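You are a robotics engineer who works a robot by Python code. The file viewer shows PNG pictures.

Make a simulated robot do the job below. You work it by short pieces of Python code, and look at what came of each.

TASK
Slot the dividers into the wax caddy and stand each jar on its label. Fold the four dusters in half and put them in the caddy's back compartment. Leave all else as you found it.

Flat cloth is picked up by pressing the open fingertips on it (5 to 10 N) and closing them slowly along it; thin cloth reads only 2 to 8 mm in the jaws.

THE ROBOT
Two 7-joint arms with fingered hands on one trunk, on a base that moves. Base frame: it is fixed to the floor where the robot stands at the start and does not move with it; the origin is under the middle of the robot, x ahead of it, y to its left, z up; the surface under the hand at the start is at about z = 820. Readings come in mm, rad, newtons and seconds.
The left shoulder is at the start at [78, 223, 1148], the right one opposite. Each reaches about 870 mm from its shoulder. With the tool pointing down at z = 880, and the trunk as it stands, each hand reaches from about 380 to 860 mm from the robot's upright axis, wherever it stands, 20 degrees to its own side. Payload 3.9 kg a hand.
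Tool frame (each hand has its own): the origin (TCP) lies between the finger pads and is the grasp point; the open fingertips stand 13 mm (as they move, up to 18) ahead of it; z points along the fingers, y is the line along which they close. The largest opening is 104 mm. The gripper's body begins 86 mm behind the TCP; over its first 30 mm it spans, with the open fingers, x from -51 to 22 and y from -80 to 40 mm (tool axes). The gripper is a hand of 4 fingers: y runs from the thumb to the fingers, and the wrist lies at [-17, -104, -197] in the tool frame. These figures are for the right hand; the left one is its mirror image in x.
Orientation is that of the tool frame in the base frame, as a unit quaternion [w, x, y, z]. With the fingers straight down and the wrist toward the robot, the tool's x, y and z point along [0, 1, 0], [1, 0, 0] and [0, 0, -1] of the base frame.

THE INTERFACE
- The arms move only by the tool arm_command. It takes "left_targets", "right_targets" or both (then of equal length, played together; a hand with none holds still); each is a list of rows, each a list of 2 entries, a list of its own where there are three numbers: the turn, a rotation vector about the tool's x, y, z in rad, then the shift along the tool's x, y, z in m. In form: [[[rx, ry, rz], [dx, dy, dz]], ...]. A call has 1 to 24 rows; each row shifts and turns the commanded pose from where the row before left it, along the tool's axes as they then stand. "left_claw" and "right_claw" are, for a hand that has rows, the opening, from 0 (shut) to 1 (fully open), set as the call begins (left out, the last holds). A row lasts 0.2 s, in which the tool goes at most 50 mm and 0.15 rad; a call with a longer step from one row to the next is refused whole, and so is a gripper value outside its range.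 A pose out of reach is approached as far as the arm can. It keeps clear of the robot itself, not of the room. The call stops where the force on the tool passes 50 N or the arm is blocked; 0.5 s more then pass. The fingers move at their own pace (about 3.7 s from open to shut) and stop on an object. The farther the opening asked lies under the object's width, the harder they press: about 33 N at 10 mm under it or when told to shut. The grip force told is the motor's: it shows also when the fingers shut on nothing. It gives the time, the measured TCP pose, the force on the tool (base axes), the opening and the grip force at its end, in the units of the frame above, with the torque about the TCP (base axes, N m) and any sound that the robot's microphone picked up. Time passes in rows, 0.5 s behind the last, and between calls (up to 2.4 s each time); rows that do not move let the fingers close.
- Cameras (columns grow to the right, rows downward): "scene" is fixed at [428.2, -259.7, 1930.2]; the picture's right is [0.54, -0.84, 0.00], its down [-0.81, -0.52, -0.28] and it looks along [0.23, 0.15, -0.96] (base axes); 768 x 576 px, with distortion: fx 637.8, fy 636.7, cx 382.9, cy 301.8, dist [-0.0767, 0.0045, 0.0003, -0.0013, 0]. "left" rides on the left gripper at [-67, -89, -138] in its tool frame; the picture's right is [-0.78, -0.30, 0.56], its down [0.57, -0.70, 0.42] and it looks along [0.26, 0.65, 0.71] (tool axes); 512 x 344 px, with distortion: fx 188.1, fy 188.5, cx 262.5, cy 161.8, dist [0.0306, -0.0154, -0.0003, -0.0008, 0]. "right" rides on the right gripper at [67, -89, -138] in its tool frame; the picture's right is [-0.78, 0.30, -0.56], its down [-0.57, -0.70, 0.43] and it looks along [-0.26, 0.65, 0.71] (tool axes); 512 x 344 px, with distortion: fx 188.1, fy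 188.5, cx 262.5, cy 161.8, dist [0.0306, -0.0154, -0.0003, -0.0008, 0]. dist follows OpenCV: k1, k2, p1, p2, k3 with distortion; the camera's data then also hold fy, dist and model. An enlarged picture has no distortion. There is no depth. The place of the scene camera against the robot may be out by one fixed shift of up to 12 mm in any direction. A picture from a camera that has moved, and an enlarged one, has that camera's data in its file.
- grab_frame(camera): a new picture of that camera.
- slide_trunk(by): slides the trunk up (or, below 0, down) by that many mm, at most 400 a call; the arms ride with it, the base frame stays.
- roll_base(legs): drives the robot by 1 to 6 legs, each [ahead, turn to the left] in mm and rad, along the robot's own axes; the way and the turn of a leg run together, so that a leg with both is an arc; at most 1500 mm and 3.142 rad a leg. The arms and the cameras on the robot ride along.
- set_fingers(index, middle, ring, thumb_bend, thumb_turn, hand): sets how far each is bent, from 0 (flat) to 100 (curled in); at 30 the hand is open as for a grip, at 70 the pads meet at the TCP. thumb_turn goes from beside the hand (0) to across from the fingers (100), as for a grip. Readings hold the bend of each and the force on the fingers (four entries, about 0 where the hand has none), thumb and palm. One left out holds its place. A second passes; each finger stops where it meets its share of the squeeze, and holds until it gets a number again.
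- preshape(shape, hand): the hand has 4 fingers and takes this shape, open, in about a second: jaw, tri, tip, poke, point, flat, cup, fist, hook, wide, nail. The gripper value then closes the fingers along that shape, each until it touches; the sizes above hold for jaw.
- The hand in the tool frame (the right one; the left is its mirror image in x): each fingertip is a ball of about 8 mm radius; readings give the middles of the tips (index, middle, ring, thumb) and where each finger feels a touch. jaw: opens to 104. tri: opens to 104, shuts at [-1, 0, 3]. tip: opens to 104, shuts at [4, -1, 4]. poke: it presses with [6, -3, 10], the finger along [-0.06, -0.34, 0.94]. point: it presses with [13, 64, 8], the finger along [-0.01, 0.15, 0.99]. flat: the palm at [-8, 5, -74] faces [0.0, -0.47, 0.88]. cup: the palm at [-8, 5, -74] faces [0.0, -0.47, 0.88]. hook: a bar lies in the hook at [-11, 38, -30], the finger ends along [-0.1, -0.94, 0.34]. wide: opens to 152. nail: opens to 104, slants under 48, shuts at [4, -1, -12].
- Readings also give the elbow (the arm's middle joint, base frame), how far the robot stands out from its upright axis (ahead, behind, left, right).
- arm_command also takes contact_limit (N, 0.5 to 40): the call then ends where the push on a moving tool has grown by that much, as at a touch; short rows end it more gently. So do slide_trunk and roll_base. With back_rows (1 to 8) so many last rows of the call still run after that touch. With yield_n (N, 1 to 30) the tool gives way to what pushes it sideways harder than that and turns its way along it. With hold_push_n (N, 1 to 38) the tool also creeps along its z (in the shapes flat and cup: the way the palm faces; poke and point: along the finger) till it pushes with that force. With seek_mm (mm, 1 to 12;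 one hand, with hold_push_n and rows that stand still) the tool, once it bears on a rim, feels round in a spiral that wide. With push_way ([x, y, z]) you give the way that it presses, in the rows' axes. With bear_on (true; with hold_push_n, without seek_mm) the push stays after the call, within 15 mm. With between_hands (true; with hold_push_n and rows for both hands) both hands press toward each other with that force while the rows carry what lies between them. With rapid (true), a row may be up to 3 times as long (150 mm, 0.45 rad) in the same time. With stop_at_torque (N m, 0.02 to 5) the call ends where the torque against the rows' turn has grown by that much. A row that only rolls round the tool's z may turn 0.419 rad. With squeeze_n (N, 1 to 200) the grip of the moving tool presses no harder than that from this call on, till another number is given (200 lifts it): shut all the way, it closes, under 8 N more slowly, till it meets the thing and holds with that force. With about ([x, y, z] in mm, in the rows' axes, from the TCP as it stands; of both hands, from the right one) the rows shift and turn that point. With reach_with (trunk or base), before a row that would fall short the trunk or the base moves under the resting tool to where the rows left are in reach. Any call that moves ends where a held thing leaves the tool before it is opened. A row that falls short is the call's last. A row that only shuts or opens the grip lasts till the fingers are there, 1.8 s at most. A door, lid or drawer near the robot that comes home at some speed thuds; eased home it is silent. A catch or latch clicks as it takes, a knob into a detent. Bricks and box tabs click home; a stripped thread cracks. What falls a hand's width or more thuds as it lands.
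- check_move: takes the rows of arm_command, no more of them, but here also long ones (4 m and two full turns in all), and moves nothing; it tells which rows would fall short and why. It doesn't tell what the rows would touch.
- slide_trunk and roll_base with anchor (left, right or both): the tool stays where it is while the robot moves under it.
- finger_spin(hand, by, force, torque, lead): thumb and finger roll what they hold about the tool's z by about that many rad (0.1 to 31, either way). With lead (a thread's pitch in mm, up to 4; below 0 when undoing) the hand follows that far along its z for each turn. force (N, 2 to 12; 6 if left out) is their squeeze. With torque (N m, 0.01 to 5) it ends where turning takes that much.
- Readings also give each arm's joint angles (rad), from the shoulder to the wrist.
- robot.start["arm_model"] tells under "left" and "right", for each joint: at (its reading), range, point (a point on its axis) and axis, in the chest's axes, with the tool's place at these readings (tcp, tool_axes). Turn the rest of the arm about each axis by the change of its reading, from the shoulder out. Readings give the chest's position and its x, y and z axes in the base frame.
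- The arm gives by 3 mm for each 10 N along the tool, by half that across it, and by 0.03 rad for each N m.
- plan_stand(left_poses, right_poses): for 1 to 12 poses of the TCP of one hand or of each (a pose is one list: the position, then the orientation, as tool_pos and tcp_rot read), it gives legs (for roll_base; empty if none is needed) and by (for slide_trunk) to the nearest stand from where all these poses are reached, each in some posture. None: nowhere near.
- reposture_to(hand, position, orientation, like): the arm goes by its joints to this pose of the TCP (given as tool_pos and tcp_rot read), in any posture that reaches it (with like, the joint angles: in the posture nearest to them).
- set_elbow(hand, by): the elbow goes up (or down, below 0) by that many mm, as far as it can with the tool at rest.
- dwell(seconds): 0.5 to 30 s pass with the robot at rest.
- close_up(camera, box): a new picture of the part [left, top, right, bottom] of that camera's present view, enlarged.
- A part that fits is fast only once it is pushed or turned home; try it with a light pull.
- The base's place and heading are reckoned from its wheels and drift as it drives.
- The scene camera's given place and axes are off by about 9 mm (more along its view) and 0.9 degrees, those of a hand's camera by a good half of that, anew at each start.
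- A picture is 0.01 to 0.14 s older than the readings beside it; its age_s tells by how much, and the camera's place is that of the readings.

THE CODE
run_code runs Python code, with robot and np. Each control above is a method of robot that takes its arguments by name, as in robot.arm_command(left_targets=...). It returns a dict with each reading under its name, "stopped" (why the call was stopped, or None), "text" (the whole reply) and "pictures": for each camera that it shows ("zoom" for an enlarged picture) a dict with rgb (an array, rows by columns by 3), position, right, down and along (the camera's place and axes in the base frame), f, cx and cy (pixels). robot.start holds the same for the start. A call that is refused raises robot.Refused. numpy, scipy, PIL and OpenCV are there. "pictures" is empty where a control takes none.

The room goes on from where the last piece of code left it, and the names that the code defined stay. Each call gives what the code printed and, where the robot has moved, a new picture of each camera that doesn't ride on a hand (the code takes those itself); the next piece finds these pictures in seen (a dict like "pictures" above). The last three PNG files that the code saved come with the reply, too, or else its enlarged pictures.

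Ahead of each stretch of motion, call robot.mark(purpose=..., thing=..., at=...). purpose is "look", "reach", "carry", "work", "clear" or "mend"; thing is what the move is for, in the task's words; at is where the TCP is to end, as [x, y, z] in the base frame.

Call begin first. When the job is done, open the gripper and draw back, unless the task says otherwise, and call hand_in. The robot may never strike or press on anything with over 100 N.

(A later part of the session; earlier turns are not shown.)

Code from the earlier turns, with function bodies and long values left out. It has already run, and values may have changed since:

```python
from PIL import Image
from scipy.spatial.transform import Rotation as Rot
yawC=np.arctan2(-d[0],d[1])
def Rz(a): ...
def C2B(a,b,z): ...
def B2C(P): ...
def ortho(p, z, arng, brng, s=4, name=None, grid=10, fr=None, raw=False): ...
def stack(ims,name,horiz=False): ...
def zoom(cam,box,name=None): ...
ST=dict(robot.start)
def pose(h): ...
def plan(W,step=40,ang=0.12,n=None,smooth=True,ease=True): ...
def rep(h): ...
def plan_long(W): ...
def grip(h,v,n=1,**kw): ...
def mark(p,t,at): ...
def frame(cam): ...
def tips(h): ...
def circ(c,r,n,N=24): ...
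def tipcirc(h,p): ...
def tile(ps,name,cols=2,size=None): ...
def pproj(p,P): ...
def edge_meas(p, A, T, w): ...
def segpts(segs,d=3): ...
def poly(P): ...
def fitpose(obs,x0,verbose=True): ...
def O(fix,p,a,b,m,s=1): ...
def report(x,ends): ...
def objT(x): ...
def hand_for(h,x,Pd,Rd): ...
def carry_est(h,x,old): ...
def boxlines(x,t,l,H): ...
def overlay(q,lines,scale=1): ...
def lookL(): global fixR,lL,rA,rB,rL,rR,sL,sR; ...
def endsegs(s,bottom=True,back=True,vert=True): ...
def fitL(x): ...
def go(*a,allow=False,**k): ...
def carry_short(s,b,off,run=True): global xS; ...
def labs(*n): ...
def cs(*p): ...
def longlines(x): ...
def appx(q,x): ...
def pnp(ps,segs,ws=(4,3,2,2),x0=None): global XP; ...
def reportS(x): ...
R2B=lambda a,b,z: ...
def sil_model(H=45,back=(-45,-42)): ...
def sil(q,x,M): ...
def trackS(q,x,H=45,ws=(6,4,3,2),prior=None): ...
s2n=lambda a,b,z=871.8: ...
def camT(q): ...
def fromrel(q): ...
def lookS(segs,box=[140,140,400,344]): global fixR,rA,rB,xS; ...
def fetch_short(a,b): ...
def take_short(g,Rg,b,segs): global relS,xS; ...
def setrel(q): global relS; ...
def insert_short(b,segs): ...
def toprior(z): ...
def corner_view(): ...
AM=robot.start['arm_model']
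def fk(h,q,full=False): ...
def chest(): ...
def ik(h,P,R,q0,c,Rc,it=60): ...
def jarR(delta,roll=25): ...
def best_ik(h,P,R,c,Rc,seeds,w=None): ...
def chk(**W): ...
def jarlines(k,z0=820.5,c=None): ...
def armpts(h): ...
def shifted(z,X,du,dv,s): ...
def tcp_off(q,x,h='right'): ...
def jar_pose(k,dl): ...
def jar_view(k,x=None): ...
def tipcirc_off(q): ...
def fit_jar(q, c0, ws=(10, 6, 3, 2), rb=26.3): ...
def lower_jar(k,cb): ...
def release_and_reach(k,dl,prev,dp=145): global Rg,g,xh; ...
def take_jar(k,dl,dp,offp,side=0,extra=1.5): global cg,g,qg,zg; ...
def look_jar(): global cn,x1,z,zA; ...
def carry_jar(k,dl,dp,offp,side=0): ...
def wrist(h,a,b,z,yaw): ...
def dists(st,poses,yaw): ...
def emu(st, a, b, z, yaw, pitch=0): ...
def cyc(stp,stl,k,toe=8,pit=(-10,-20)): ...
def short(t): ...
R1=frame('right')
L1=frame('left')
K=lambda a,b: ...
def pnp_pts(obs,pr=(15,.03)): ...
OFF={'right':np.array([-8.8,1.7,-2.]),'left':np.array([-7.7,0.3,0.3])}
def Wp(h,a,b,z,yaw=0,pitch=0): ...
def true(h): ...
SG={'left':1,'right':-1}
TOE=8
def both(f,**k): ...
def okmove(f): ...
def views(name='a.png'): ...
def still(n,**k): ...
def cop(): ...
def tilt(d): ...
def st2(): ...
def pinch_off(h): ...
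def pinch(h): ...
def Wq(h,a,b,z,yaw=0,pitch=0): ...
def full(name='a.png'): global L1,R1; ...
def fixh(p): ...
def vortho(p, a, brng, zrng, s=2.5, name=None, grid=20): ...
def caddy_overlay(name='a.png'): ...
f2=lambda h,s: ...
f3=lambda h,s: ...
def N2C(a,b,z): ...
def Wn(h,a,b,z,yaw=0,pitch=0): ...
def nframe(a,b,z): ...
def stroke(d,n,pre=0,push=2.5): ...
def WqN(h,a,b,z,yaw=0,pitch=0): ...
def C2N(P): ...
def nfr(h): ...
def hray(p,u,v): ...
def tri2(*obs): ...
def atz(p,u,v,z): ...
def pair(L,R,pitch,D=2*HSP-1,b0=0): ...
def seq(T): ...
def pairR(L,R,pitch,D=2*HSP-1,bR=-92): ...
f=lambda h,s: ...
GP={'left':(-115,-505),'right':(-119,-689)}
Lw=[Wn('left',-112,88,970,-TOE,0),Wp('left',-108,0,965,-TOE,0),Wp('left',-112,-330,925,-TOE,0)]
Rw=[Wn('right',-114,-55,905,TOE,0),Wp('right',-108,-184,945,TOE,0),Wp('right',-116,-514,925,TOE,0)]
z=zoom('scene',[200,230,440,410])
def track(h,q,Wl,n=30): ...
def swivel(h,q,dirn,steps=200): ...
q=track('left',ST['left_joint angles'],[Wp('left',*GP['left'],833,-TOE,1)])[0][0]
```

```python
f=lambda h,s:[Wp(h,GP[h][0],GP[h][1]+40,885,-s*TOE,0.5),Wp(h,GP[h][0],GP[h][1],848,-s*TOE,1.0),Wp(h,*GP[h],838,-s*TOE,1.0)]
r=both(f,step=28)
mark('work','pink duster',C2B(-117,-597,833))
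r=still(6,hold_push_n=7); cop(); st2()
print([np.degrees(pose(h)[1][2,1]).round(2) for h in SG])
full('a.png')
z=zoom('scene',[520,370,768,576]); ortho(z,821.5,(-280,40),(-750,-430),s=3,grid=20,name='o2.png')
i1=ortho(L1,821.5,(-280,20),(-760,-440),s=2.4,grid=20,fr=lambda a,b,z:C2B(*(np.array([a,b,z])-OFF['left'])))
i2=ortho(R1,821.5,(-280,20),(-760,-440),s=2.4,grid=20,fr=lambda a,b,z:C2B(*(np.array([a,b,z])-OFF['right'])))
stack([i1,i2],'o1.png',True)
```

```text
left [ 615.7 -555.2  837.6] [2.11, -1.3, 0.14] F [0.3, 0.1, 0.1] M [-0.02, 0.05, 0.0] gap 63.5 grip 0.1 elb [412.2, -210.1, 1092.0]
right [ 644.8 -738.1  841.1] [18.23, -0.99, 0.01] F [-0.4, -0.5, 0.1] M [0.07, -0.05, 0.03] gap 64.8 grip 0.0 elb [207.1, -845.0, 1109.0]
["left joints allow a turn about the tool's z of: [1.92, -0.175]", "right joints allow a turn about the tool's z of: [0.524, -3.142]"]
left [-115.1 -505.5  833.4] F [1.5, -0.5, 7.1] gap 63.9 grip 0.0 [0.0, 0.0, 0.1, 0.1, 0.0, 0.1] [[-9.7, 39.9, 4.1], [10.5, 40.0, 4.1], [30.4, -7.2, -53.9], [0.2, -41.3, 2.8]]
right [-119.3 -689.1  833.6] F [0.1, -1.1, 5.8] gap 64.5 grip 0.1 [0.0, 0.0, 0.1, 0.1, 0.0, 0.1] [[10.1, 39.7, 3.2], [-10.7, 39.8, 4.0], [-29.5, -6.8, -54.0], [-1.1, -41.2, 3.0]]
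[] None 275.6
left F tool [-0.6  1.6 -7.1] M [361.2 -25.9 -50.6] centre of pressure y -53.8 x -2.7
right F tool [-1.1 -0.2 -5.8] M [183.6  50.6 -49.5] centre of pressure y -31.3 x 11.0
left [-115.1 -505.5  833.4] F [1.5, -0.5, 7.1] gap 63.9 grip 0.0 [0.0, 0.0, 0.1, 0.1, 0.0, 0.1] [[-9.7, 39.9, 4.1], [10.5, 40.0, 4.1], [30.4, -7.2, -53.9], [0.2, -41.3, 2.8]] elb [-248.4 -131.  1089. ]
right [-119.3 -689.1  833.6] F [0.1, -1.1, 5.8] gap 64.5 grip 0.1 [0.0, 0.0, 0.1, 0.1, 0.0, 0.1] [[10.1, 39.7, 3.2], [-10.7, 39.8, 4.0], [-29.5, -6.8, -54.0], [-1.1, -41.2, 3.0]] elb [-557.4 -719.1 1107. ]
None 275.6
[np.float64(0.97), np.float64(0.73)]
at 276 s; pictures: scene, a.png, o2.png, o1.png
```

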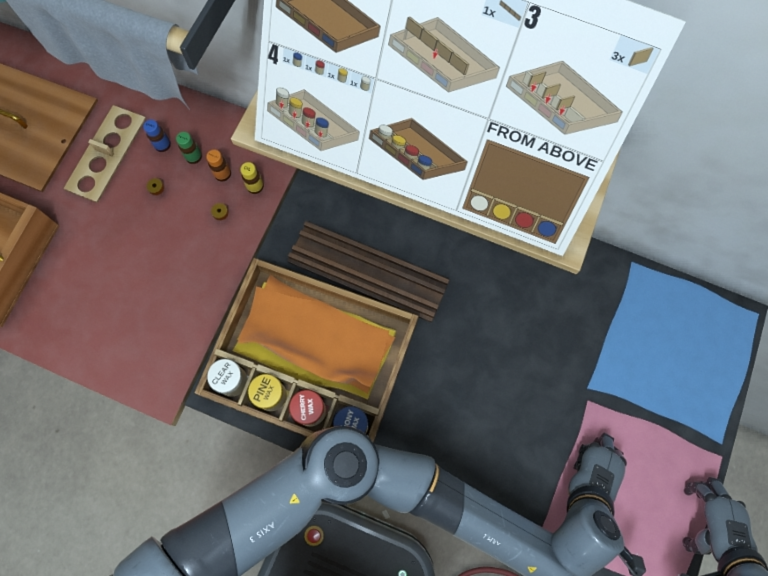

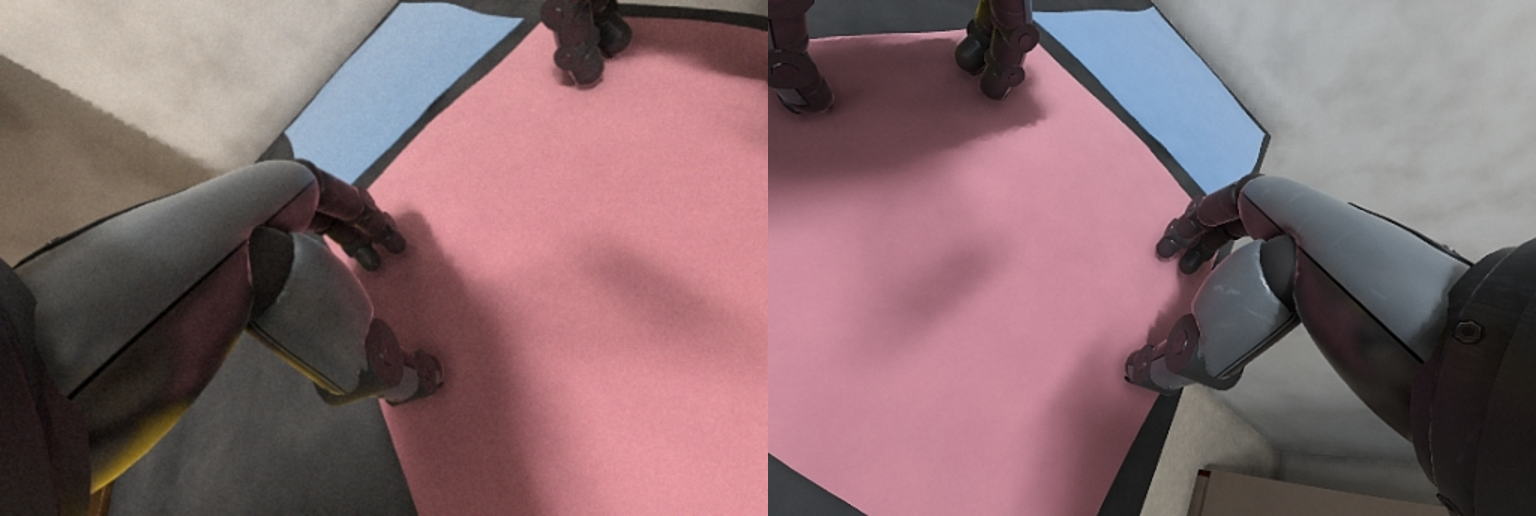

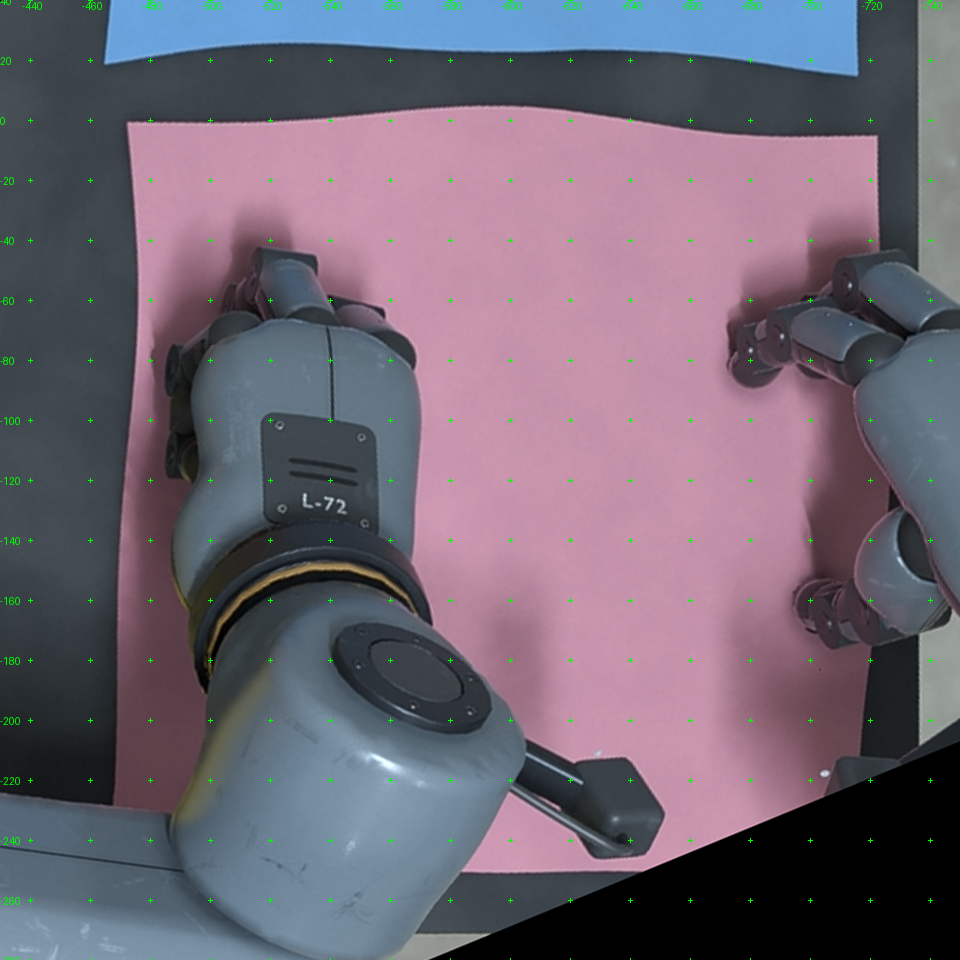

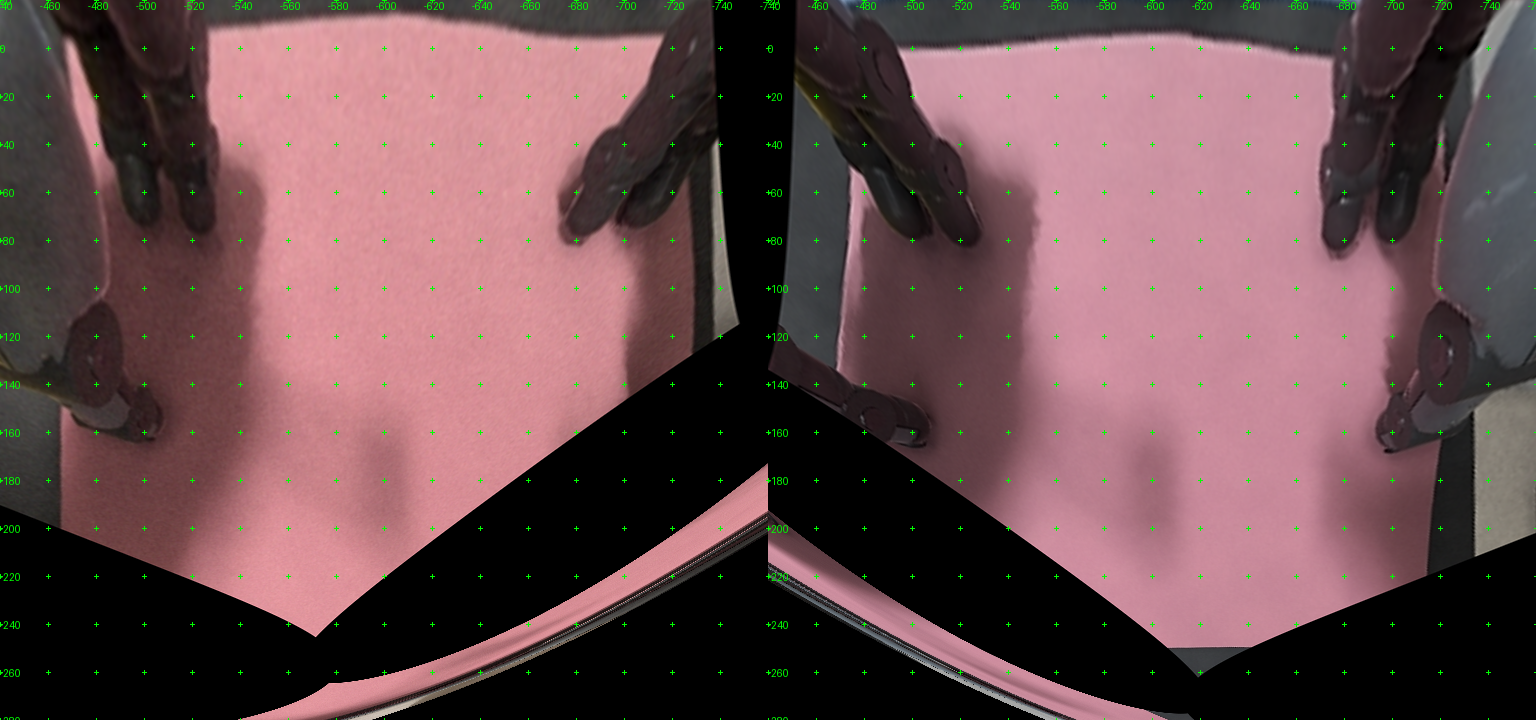

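```python
r=still(14,left_claw=0,right_claw=0,hold_push_n=7,squeeze_n=25); cop()
for h in SG: print(h,pinch(h))
full('a.png')
z=zoom('scene',[520,370,768,576]); ortho(z,821.5,(-280,40),(-750,-430),s=3,grid=20,name='o2.png')
def hfr(h): return lambda a,b,z:C2B(*(np.array([a,b,z])-OFF[h]))
i1=ortho(L1,821.5,(-280,20),(-760,-440),s=2.4,grid=20,fr=hfr('left'))
i2=ortho(R1,821.5,(-280,20),(-760,-440),s=2.4,grid=20,fr=hfr('right'))
stack([i1,i2],'o1.png',True)
```

```text
left [-111.7 -506.1  832.4] F [0.1, -0.1, 0.1] gap 16.1 grip 24.5 [0.1, 0.0, 0.0, 0.0, 0.0, 0.1] [[-6.4, 0.9, 1.1], [10.7, 5.0, -2.6], [30.2, -7.0, -57.9], [-0.4, -8.4, -1.5]]
right [-118.  -689.8  833.4] F [1.9, 0.0, 4.7] gap 18.9 grip 0.0 [0.0, 0.0, 0.0, 0.0, 0.0, 0.0] [[8.0, 12.6, 4.2], [-11.5, 14.1, 3.3], [-29.5, -6.8, -54.0], [1.6, -21.9, 1.9]]
['stopped in row 1 (right hand): the held thing left the tool; the commanded pose is now the measured one'] stopped in row 1 (right hand): the held thing left the tool; the commanded pose is now the measured one 278.2
left F tool [-0.1  0.1 -0.1] M [29.2 21.4 -9.4] centre of pressure y -312.8 x 233.1
right F tool [-0.6  1.9 -4.7] M [-44.4 -25.1  -0.4] centre of pressure y 4.7 x -3.9
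left [-114.4 -505.7  832.3]
right [-122.2 -690.4  833.3]
at 279 s; pictures: scene, a.png, o2.png, o1.png
```

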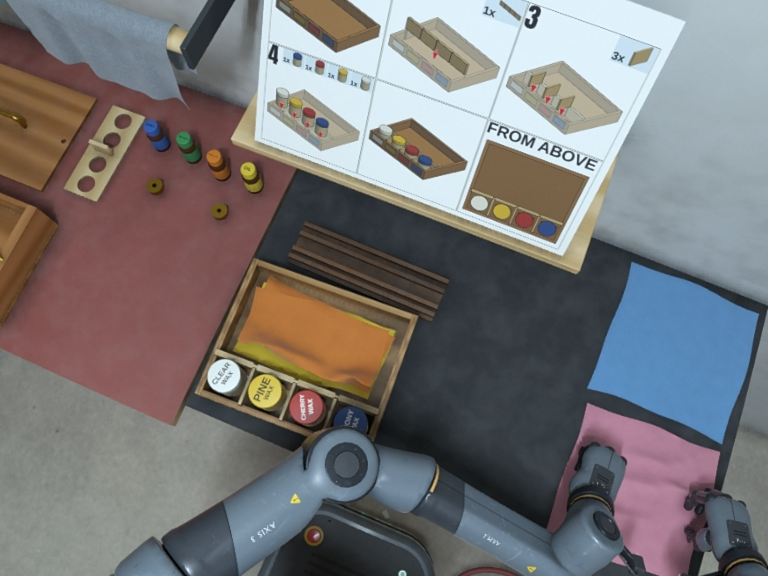

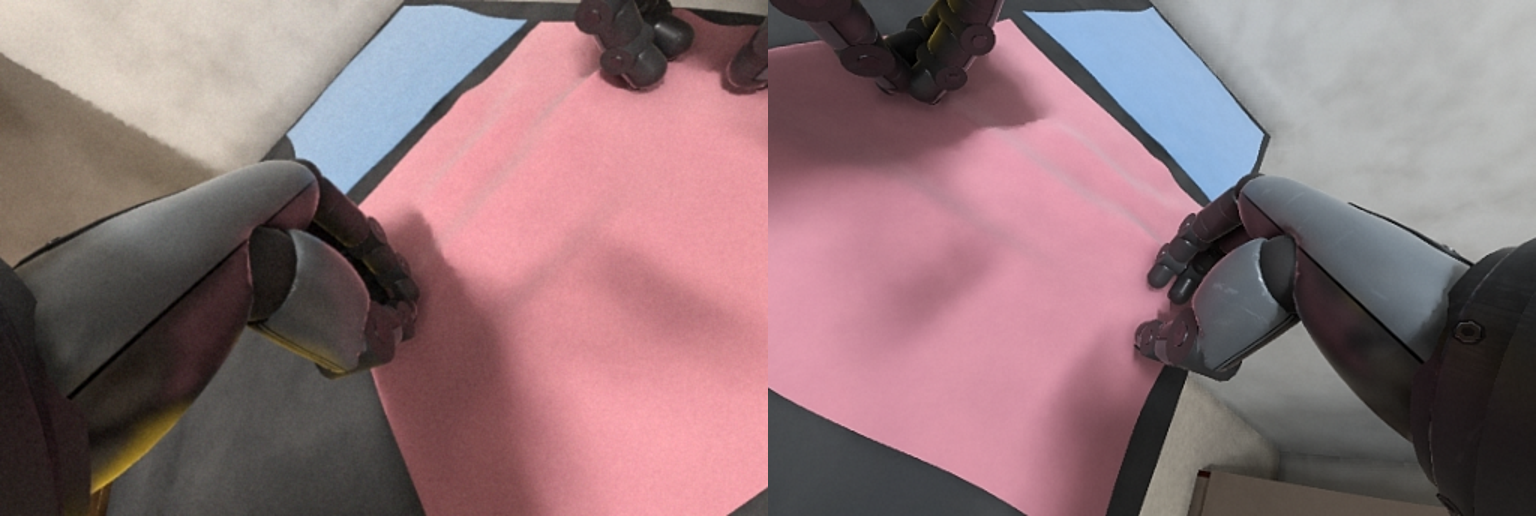

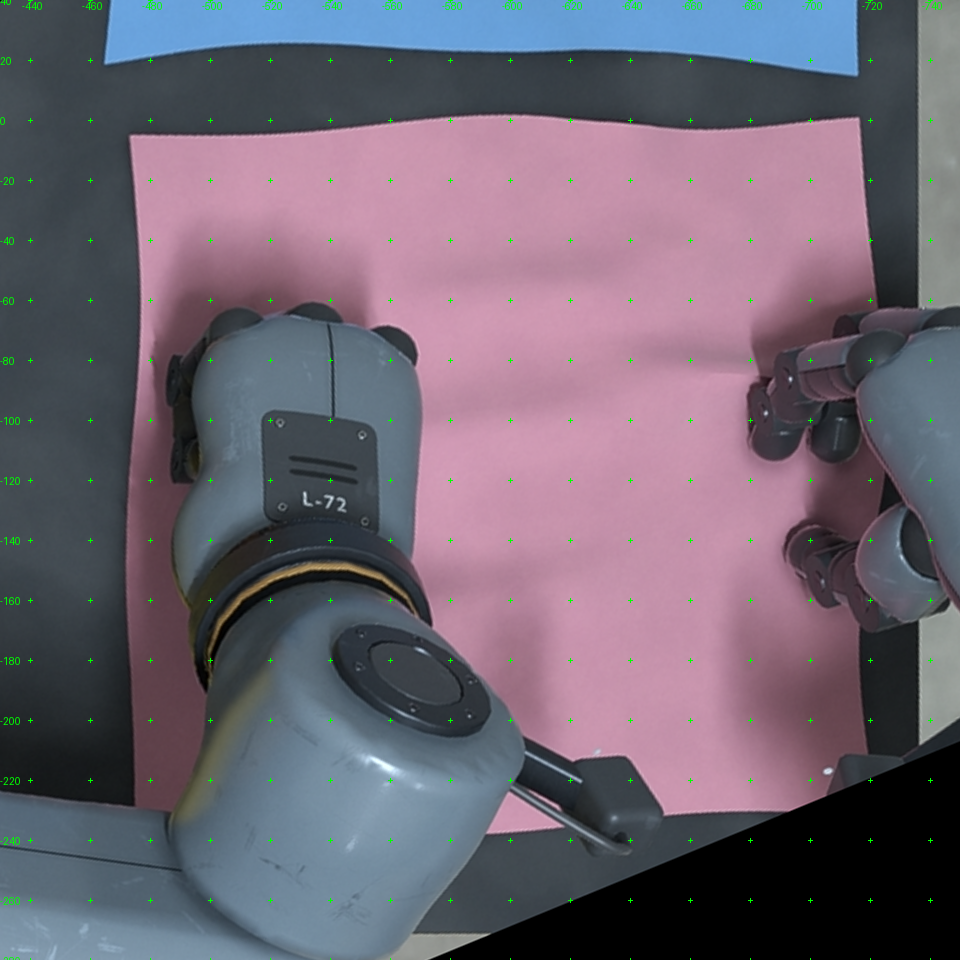

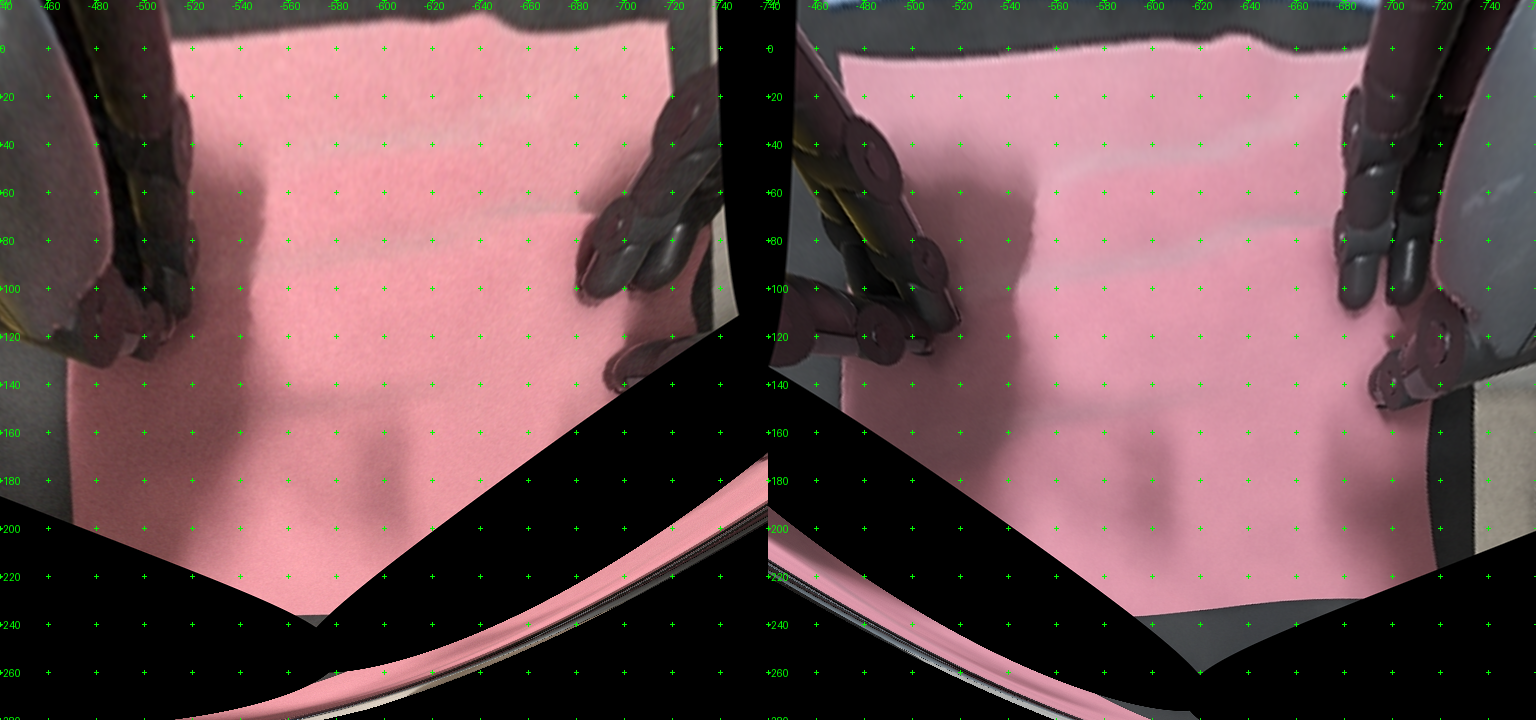

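```python
GP={'left':(-114,-506),'right':(-102,-688)}
mark('mend','pink duster',C2B(-108,-597,833))
PT={'left':-0.3,'right':-0.1}
f=lambda h,s:[Wp(h,true(h)[0],true(h)[1],843,-s*TOE,PT[h]),Wp(h,*GP[h],843,-s*TOE,PT[h])]
r=both(f,n=4)
r=go(left=[Wp('left',*GP['left'],838,-TOE,PT['left'])],right=[Wp('right',*GP['right'],838,TOE,PT['right'])],n=10,lc=0.62,rc=0.62)
r=still(6,hold_push_n=7); cop()
print([np.degrees(pose(h)[1][2,1]).round(2) for h in SG])
full('a.png')
z=zoom('scene',[520,370,768,576]); ortho(z,821.5,(-280,40),(-750,-430),s=3,grid=20,name='o2.png')
```

```text
left [ 616.  -555.6  842.4] [2.27, 0.17, -0.16] F [0.4, -0.2, -0.1] M [0.03, 0.05, 0.02] gap 0.0 grip 3.2 elb [417.0, -213.0, 1118.9]
right [ 659.2 -734.4  842.8] [18.23, 0.48, 0.08] F [-0.2, 0.0, 0.3] M [0.01, -0.04, 0.01] gap 0.0 grip 24.8 elb [227.0, -843.1, 1113.0]
["left joints allow a turn about the tool's z of: [1.92, 0.0]", "right joints allow a turn about the tool's z of: [0.524, -3.142]"]
left [ 616.7 -555.4  837.7] [2.11, 0.48, 0.33] F [0.2, 0.0, 0.1] M [0.01, 0.03, 0.0] gap 63.2 grip 0.0 elb [416.2, -216.9, 1126.1]
right [ 662.2 -733.8  839.7] [17.66, -0.02, 0.16] F [-0.5, -0.3, -0.1] M [0.04, -0.08, 0.01] gap 63.2 grip 0.1 elb [228.0, -843.0, 1109.1]
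["left joints allow a turn about the tool's z of: [1.222, 0.0]", "right joints allow a turn about the tool's z of: [0.524, -3.142]"]
left [-113.8 -506.2  833.3] F [0.3, -0.4, 6.9] gap 63.5 grip 0.0 [0.0, 0.0, 0.0, 0.0, 0.1, 0.0] [[-10.4, 40.2, 3.9], [11.8, 40.0, 4.1], [30.1, -6.5, -54.0], [-0.7, -41.2, 2.1]]
right [-100.4 -687.8  833.3] F [0.2, -1.1, 8.8] gap 64.8 grip 0.0 [0.0, 0.1, 0.1, 0.0, 0.0, 0.0] [[9.7, 39.3, 4.0], [-11.0, 39.8, 4.0], [-29.6, -6.9, -54.3], [0.1, -40.6, 2.9]]
[] None 284.7
left F tool [-0.4  0.3 -6.9] M [-193.    72.5  -10.5] centre of pressure y 27.4 x 11.2
right F tool [-1.1 -0.  -8.8] M [-105.   -65.6   69.8] centre of pressure y 12.0 x -5.9
[np.float64(0.25), np.float64(0.62)]
at 285 s; pictures: scene, a.png, o2.png
```

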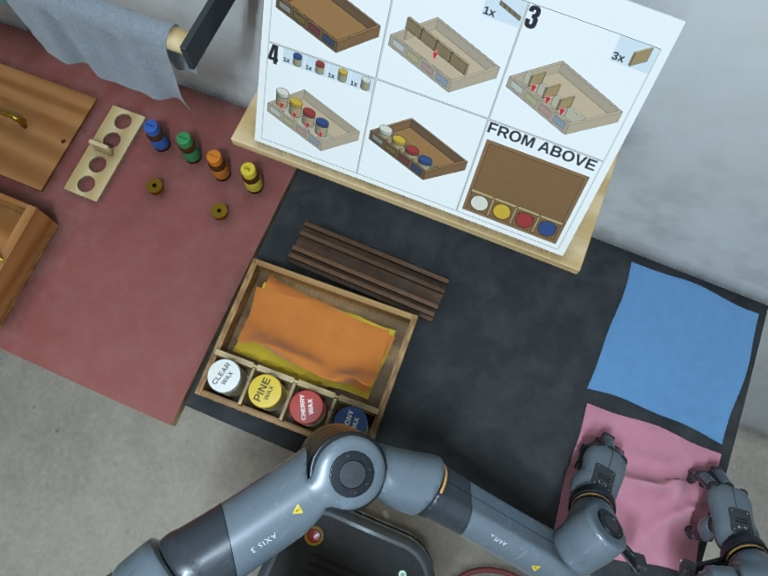

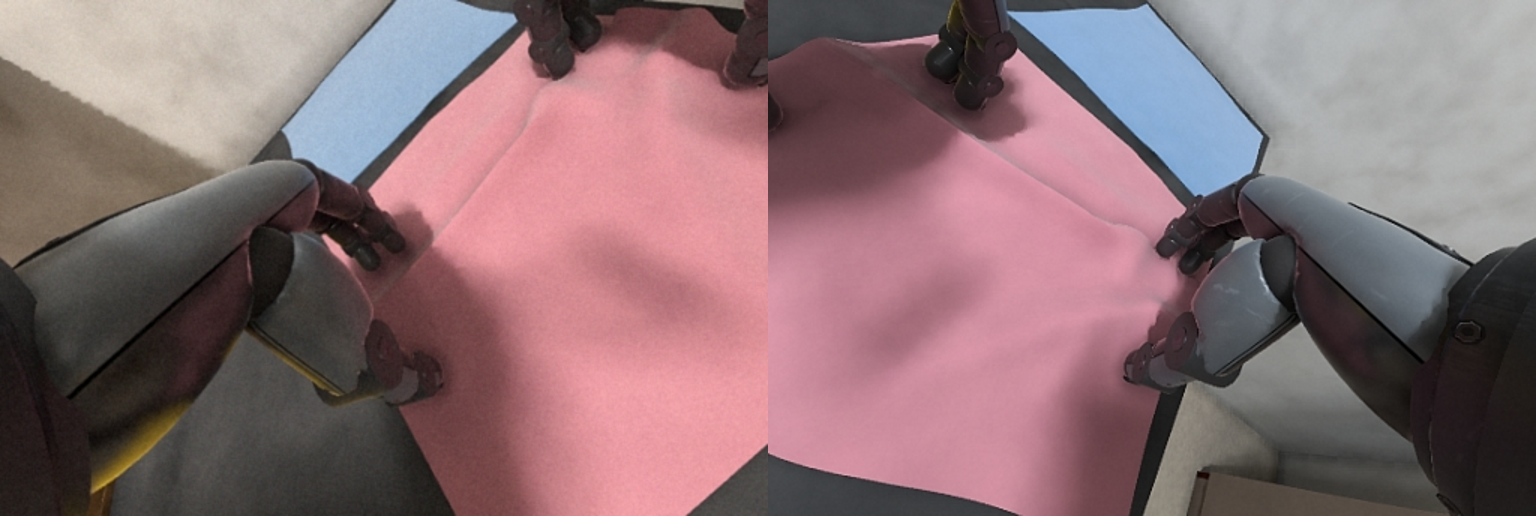

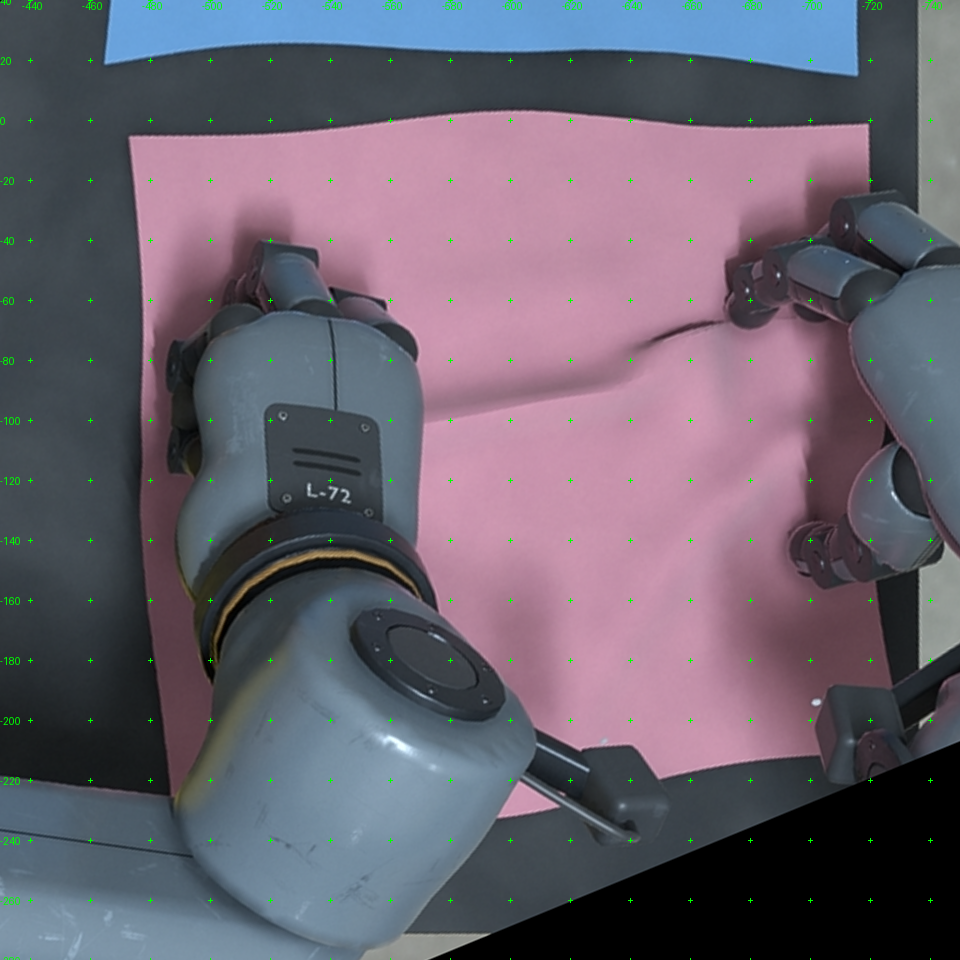

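```python
r=go(right=[Wp('right',-100,-688,846,TOE,0.3)],n=2)
r=go(right=[Wp('right',-95,-688,846,TOE,0.4),Wp('right',-95,-688,838,TOE,0.4)],n=7,rc=0.37)
r=still(5,hold_push_n=7); cop()
print([np.degrees(pose(h)[1][2,1]).round(2) for h in SG])
full('a.png')
z=zoom('scene',[520,370,768,576]); ortho(z,821.5,(-280,40),(-750,-430),s=3,grid=20,name='o2.png')
a=zoom('left',[330,0,512,120],'z1.png')
```

```text
right [ 662.1 -733.1  843.4] [18.07, 0.23, 0.12] F [-0.5, -0.2, -0.4] M [0.04, -0.09, 0.0] gap 62.6 grip 0.0 elb [228.9, -843.0, 1111.0]
["right joints allow a turn about the tool's z of: [0.524, -3.142]"]
right [ 668.8 -733.3  839.5] [18.55, -0.31, 0.36] F [-0.2, -0.1, 0.2] M [0.03, -0.06, 0.01] gap 38.8 grip 0.1 elb [234.8, -842.0, 1106.1]
["right joints allow a turn about the tool's z of: [0.524, -3.142]"]
left [-113.3 -506.3  833.6] F [2.5, -0.5, 6.6] gap 56.4 grip 0.6 [0.0, 0.0, 0.0, 0.0, 0.0, 0.1] [[-10.3, 36.2, 3.7], [10.6, 35.8, 3.8], [29.8, -7.4, -54.1], [-0.3, -37.6, 2.7]]
right [ -94.5 -688.6  833.7] F [-1.4, -0.3, 7.1] gap 39.1 grip 0.0 [0.0, 0.1, 0.0, 0.0, 0.0, 0.0] [[9.8, 25.9, 3.5], [-11.3, 27.6, 3.6], [-29.6, -6.9, -54.3], [0.5, -28.9, 2.9]]
[] None 289.5
left F tool [-0.6  2.5 -6.6] M [-141.1   24.4   -0.2] centre of pressure y 16.9 x 4.8
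right F tool [ 0.2 -1.4 -7.1] M [ 25.3  19.1 -19.9] centre of pressure y -1.2 x 2.4
[np.float64(0.08), np.float64(0.12)]
at 290 s; pictures: scene, a.png, o2.png, z1.png
```

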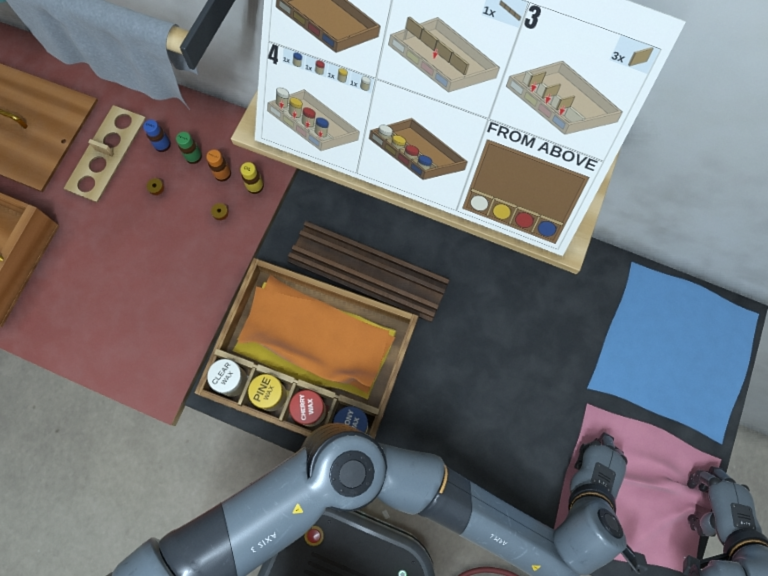

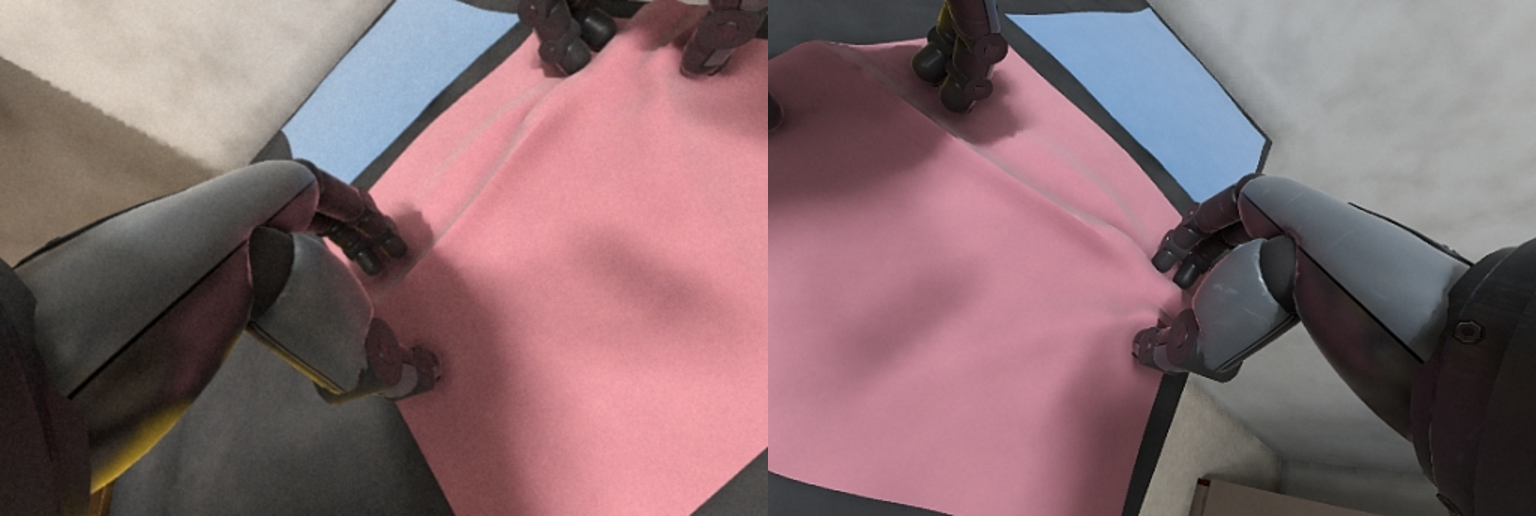

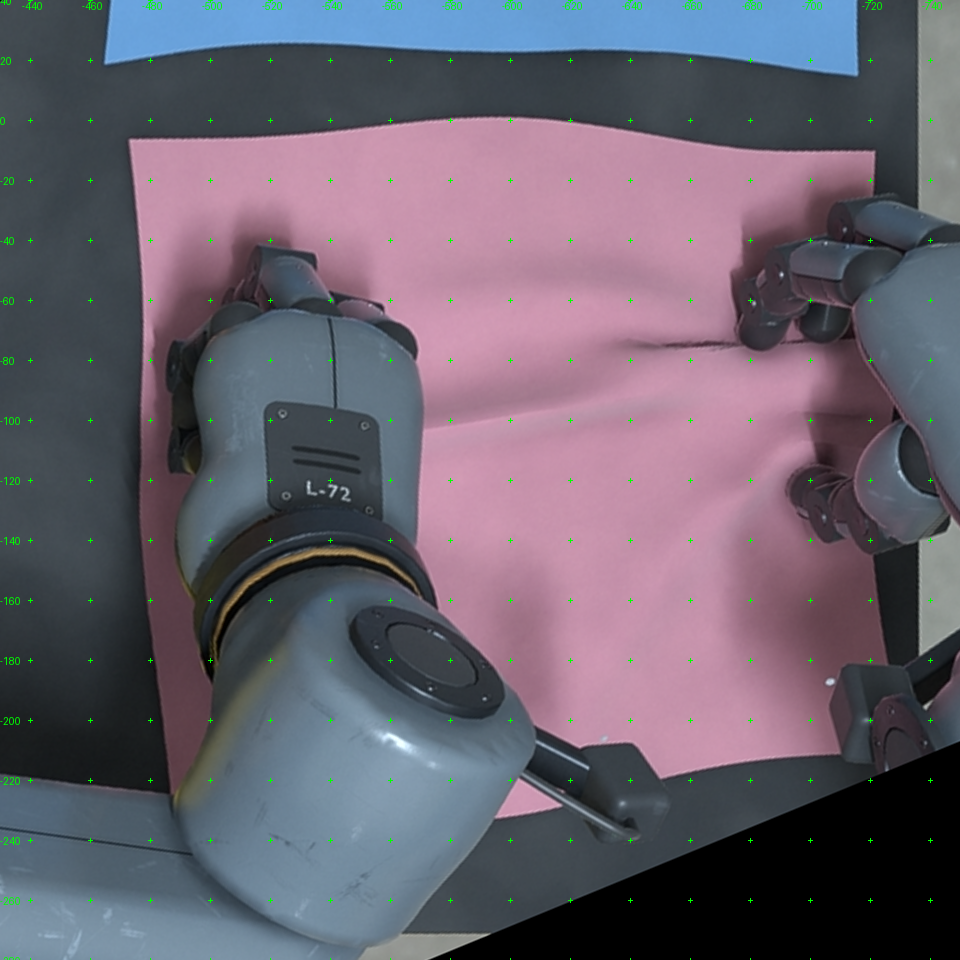

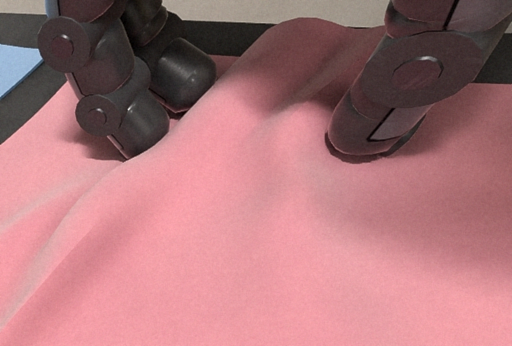

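```python
mark('work','pink duster',C2B(-104,-597,833))
r=still(12,left_claw=0,right_claw=0,hold_push_n=7,squeeze_n=25); cop()
for h in SG: print(h,pinch(h))
full('a.png')
z=zoom('scene',[520,370,768,576]); ortho(z,821.5,(-280,40),(-750,-430),s=3,grid=20,name='o2.png')
a=zoom('left',[330,0,512,120]);b=zoom('right',[0,0,182,120])
stack([Image.fromarray(p['rgb']).resize((768,516),Image.BICUBIC) for p in(a,b)],'z1.png',True)
```

```text
left [-113.  -506.7  834.4] F [4.4, -2.3, 7.0] gap 4.0 grip 25.1 [0.0, 0.0, 0.0, 0.1, 0.0, 0.1] [[-7.3, 11.5, 4.8], [11.2, 6.3, 3.0], [29.9, -4.9, -64.0], [-1.6, 0.4, -1.4]]
right [ -94.5 -688.3  837.4] F [-0.6, -0.5, 7.7] gap 0.0 grip 25.1 [0.1, 0.1, 0.0, 0.0, 0.0, 0.1] [[7.2, 4.6, 5.1], [-11.6, 7.3, 3.3], [-29.5, -3.6, -65.5], [0.2, -10.1, 2.4]]
[] None 293.9
left F tool [-2.5  4.3 -7. ] M [-77.6 -63.1 -10. ] centre of pressure y 3.7 x -4.8
right F tool [-0.3 -0.6 -7.7] M [-28.8  85.4 -19.2] centre of pressure y 4.7 x 11.5
left [-108.4 -507.3  834.4]
right [ -96.6 -688.7  837.4]
at 294 s; pictures: scene, a.png, o2.png, z1.png
```

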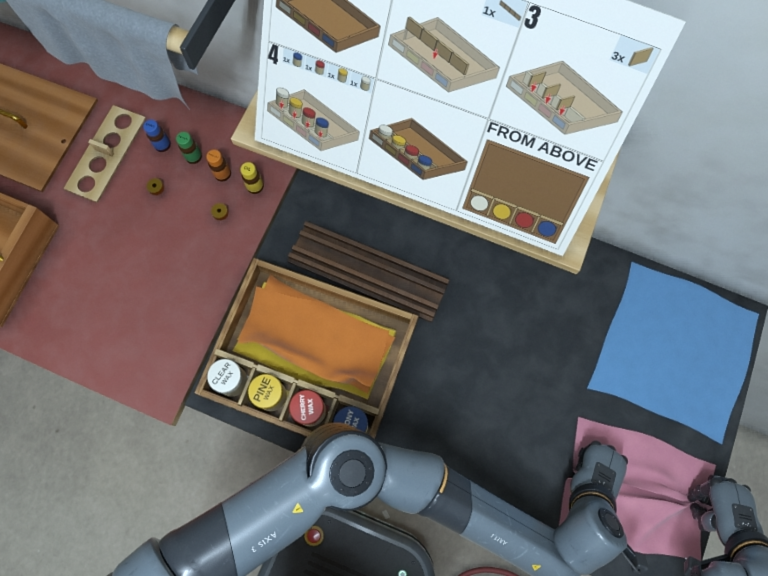

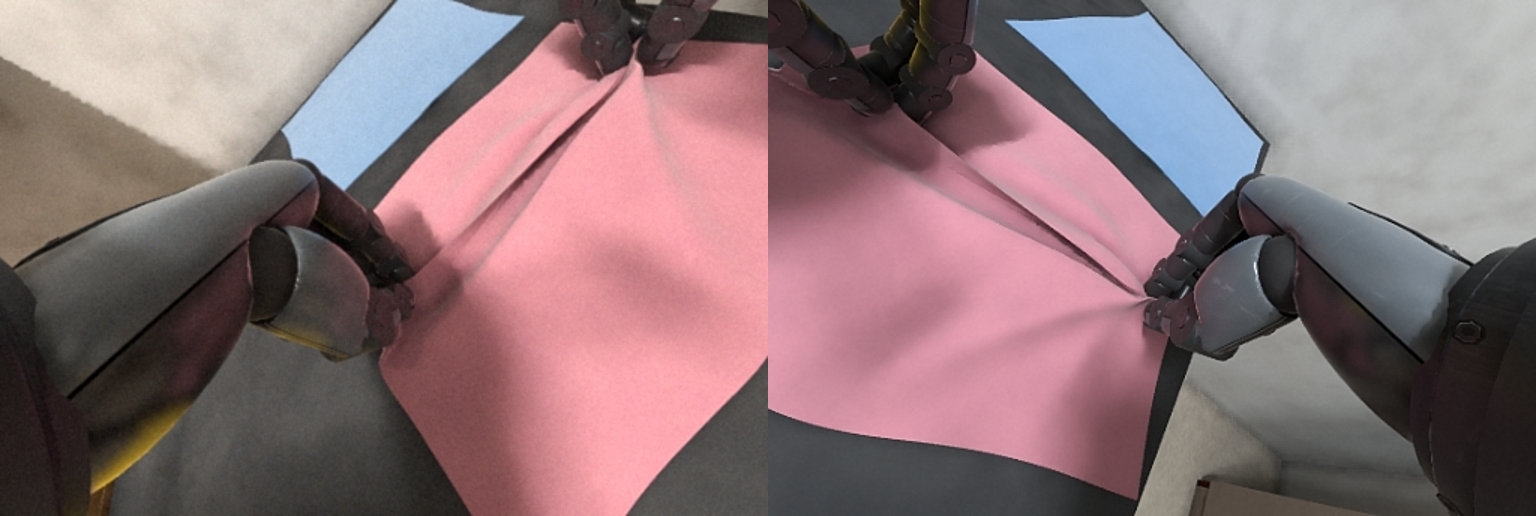

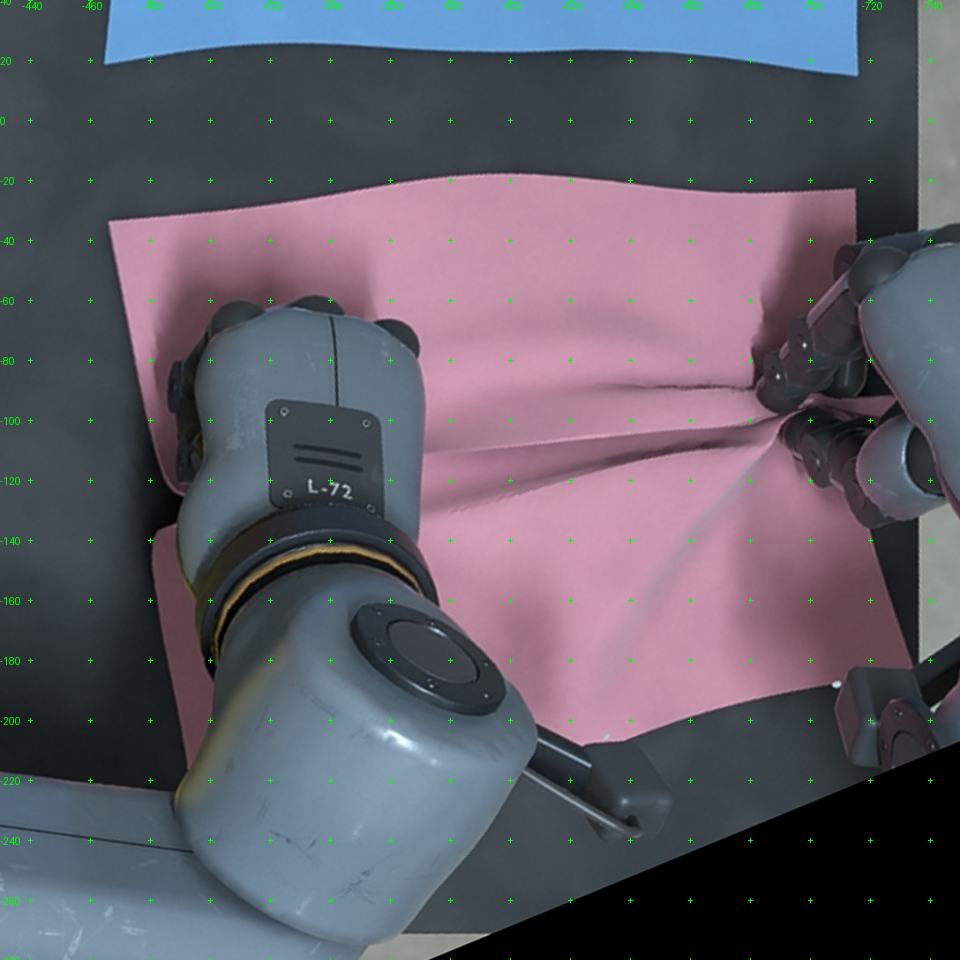

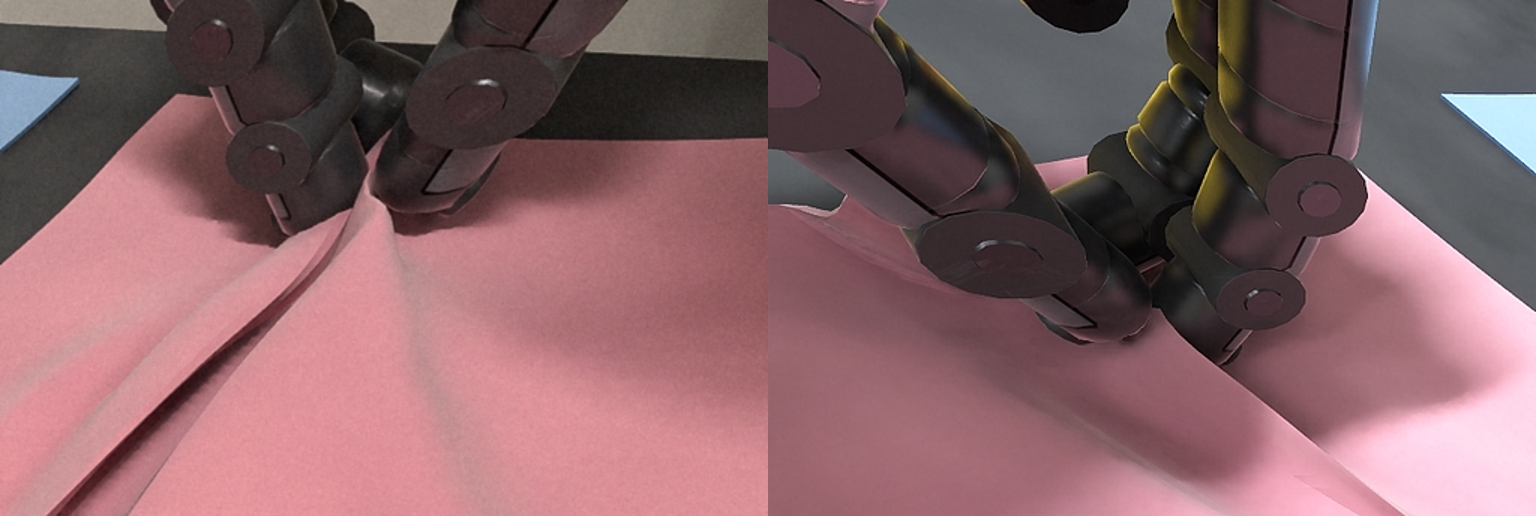

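```python
mark('mend','pink duster',C2B(-60,-509,842))
r=go(left=[Wq('left',-100,-507,842,-TOE,0),Wq('left',-80,-508,845,-TOE,0),Wq('left',-60,-510,842,-TOE,0)],step=10)
st2()
full('a.png')
z=zoom('scene',[520,370,768,576]); ortho(z,821.5,(-280,40),(-750,-430),s=3,grid=20,name='o2.png')
i1=ortho(L1,821.5,(-280,20),(-760,-440),s=2.4,grid=20,fr=hfr('left'))
i2=ortho(R1,821.5,(-280,20),(-760,-440),s=2.4,grid=20,fr=hfr('right'))
stack([i1,i2],'o1.png',True)
```

```text
left [ 664.9 -549.7  837.3] [1.62, 0.32, 0.17] F [-0.3, -0.3, 0.8] M [-0.01, 0.06, 0.0] gap 3.4 grip 25.0 elb [410.0, -230.1, 1116.9]
["left joints allow a turn about the tool's z of: [1.396, 0.0]"]
left [ -65.7 -508.8  837.6] F [-0.3, -0.3, 0.8] gap 3.4 grip 25.0 [0.0, 0.0, 0.0, 0.1, 0.0, 0.0] [[-7.3, 11.5, 4.8], [11.2, 6.3, 3.0], [29.9, -4.9, -64.0], [-1.9, -1.3, -1.7]] elb [-252.8 -149.7 1116.9]
right [ -94.7 -688.4  837.3] F [-0.7, -0.4, 7.6] gap 0.0 grip 24.8 [0.1, 0.0, 0.0, 0.0, 0.0, 0.0] [[7.2, 4.6, 5.1], [-11.6, 7.3, 3.3], [-29.5, -3.6, -65.5], [0.2, -10.1, 2.4]] elb [-532.5 -721.3 1105. ]
None 296.2
at 296 s; pictures: scene, a.png, o2.png, o1.png
```

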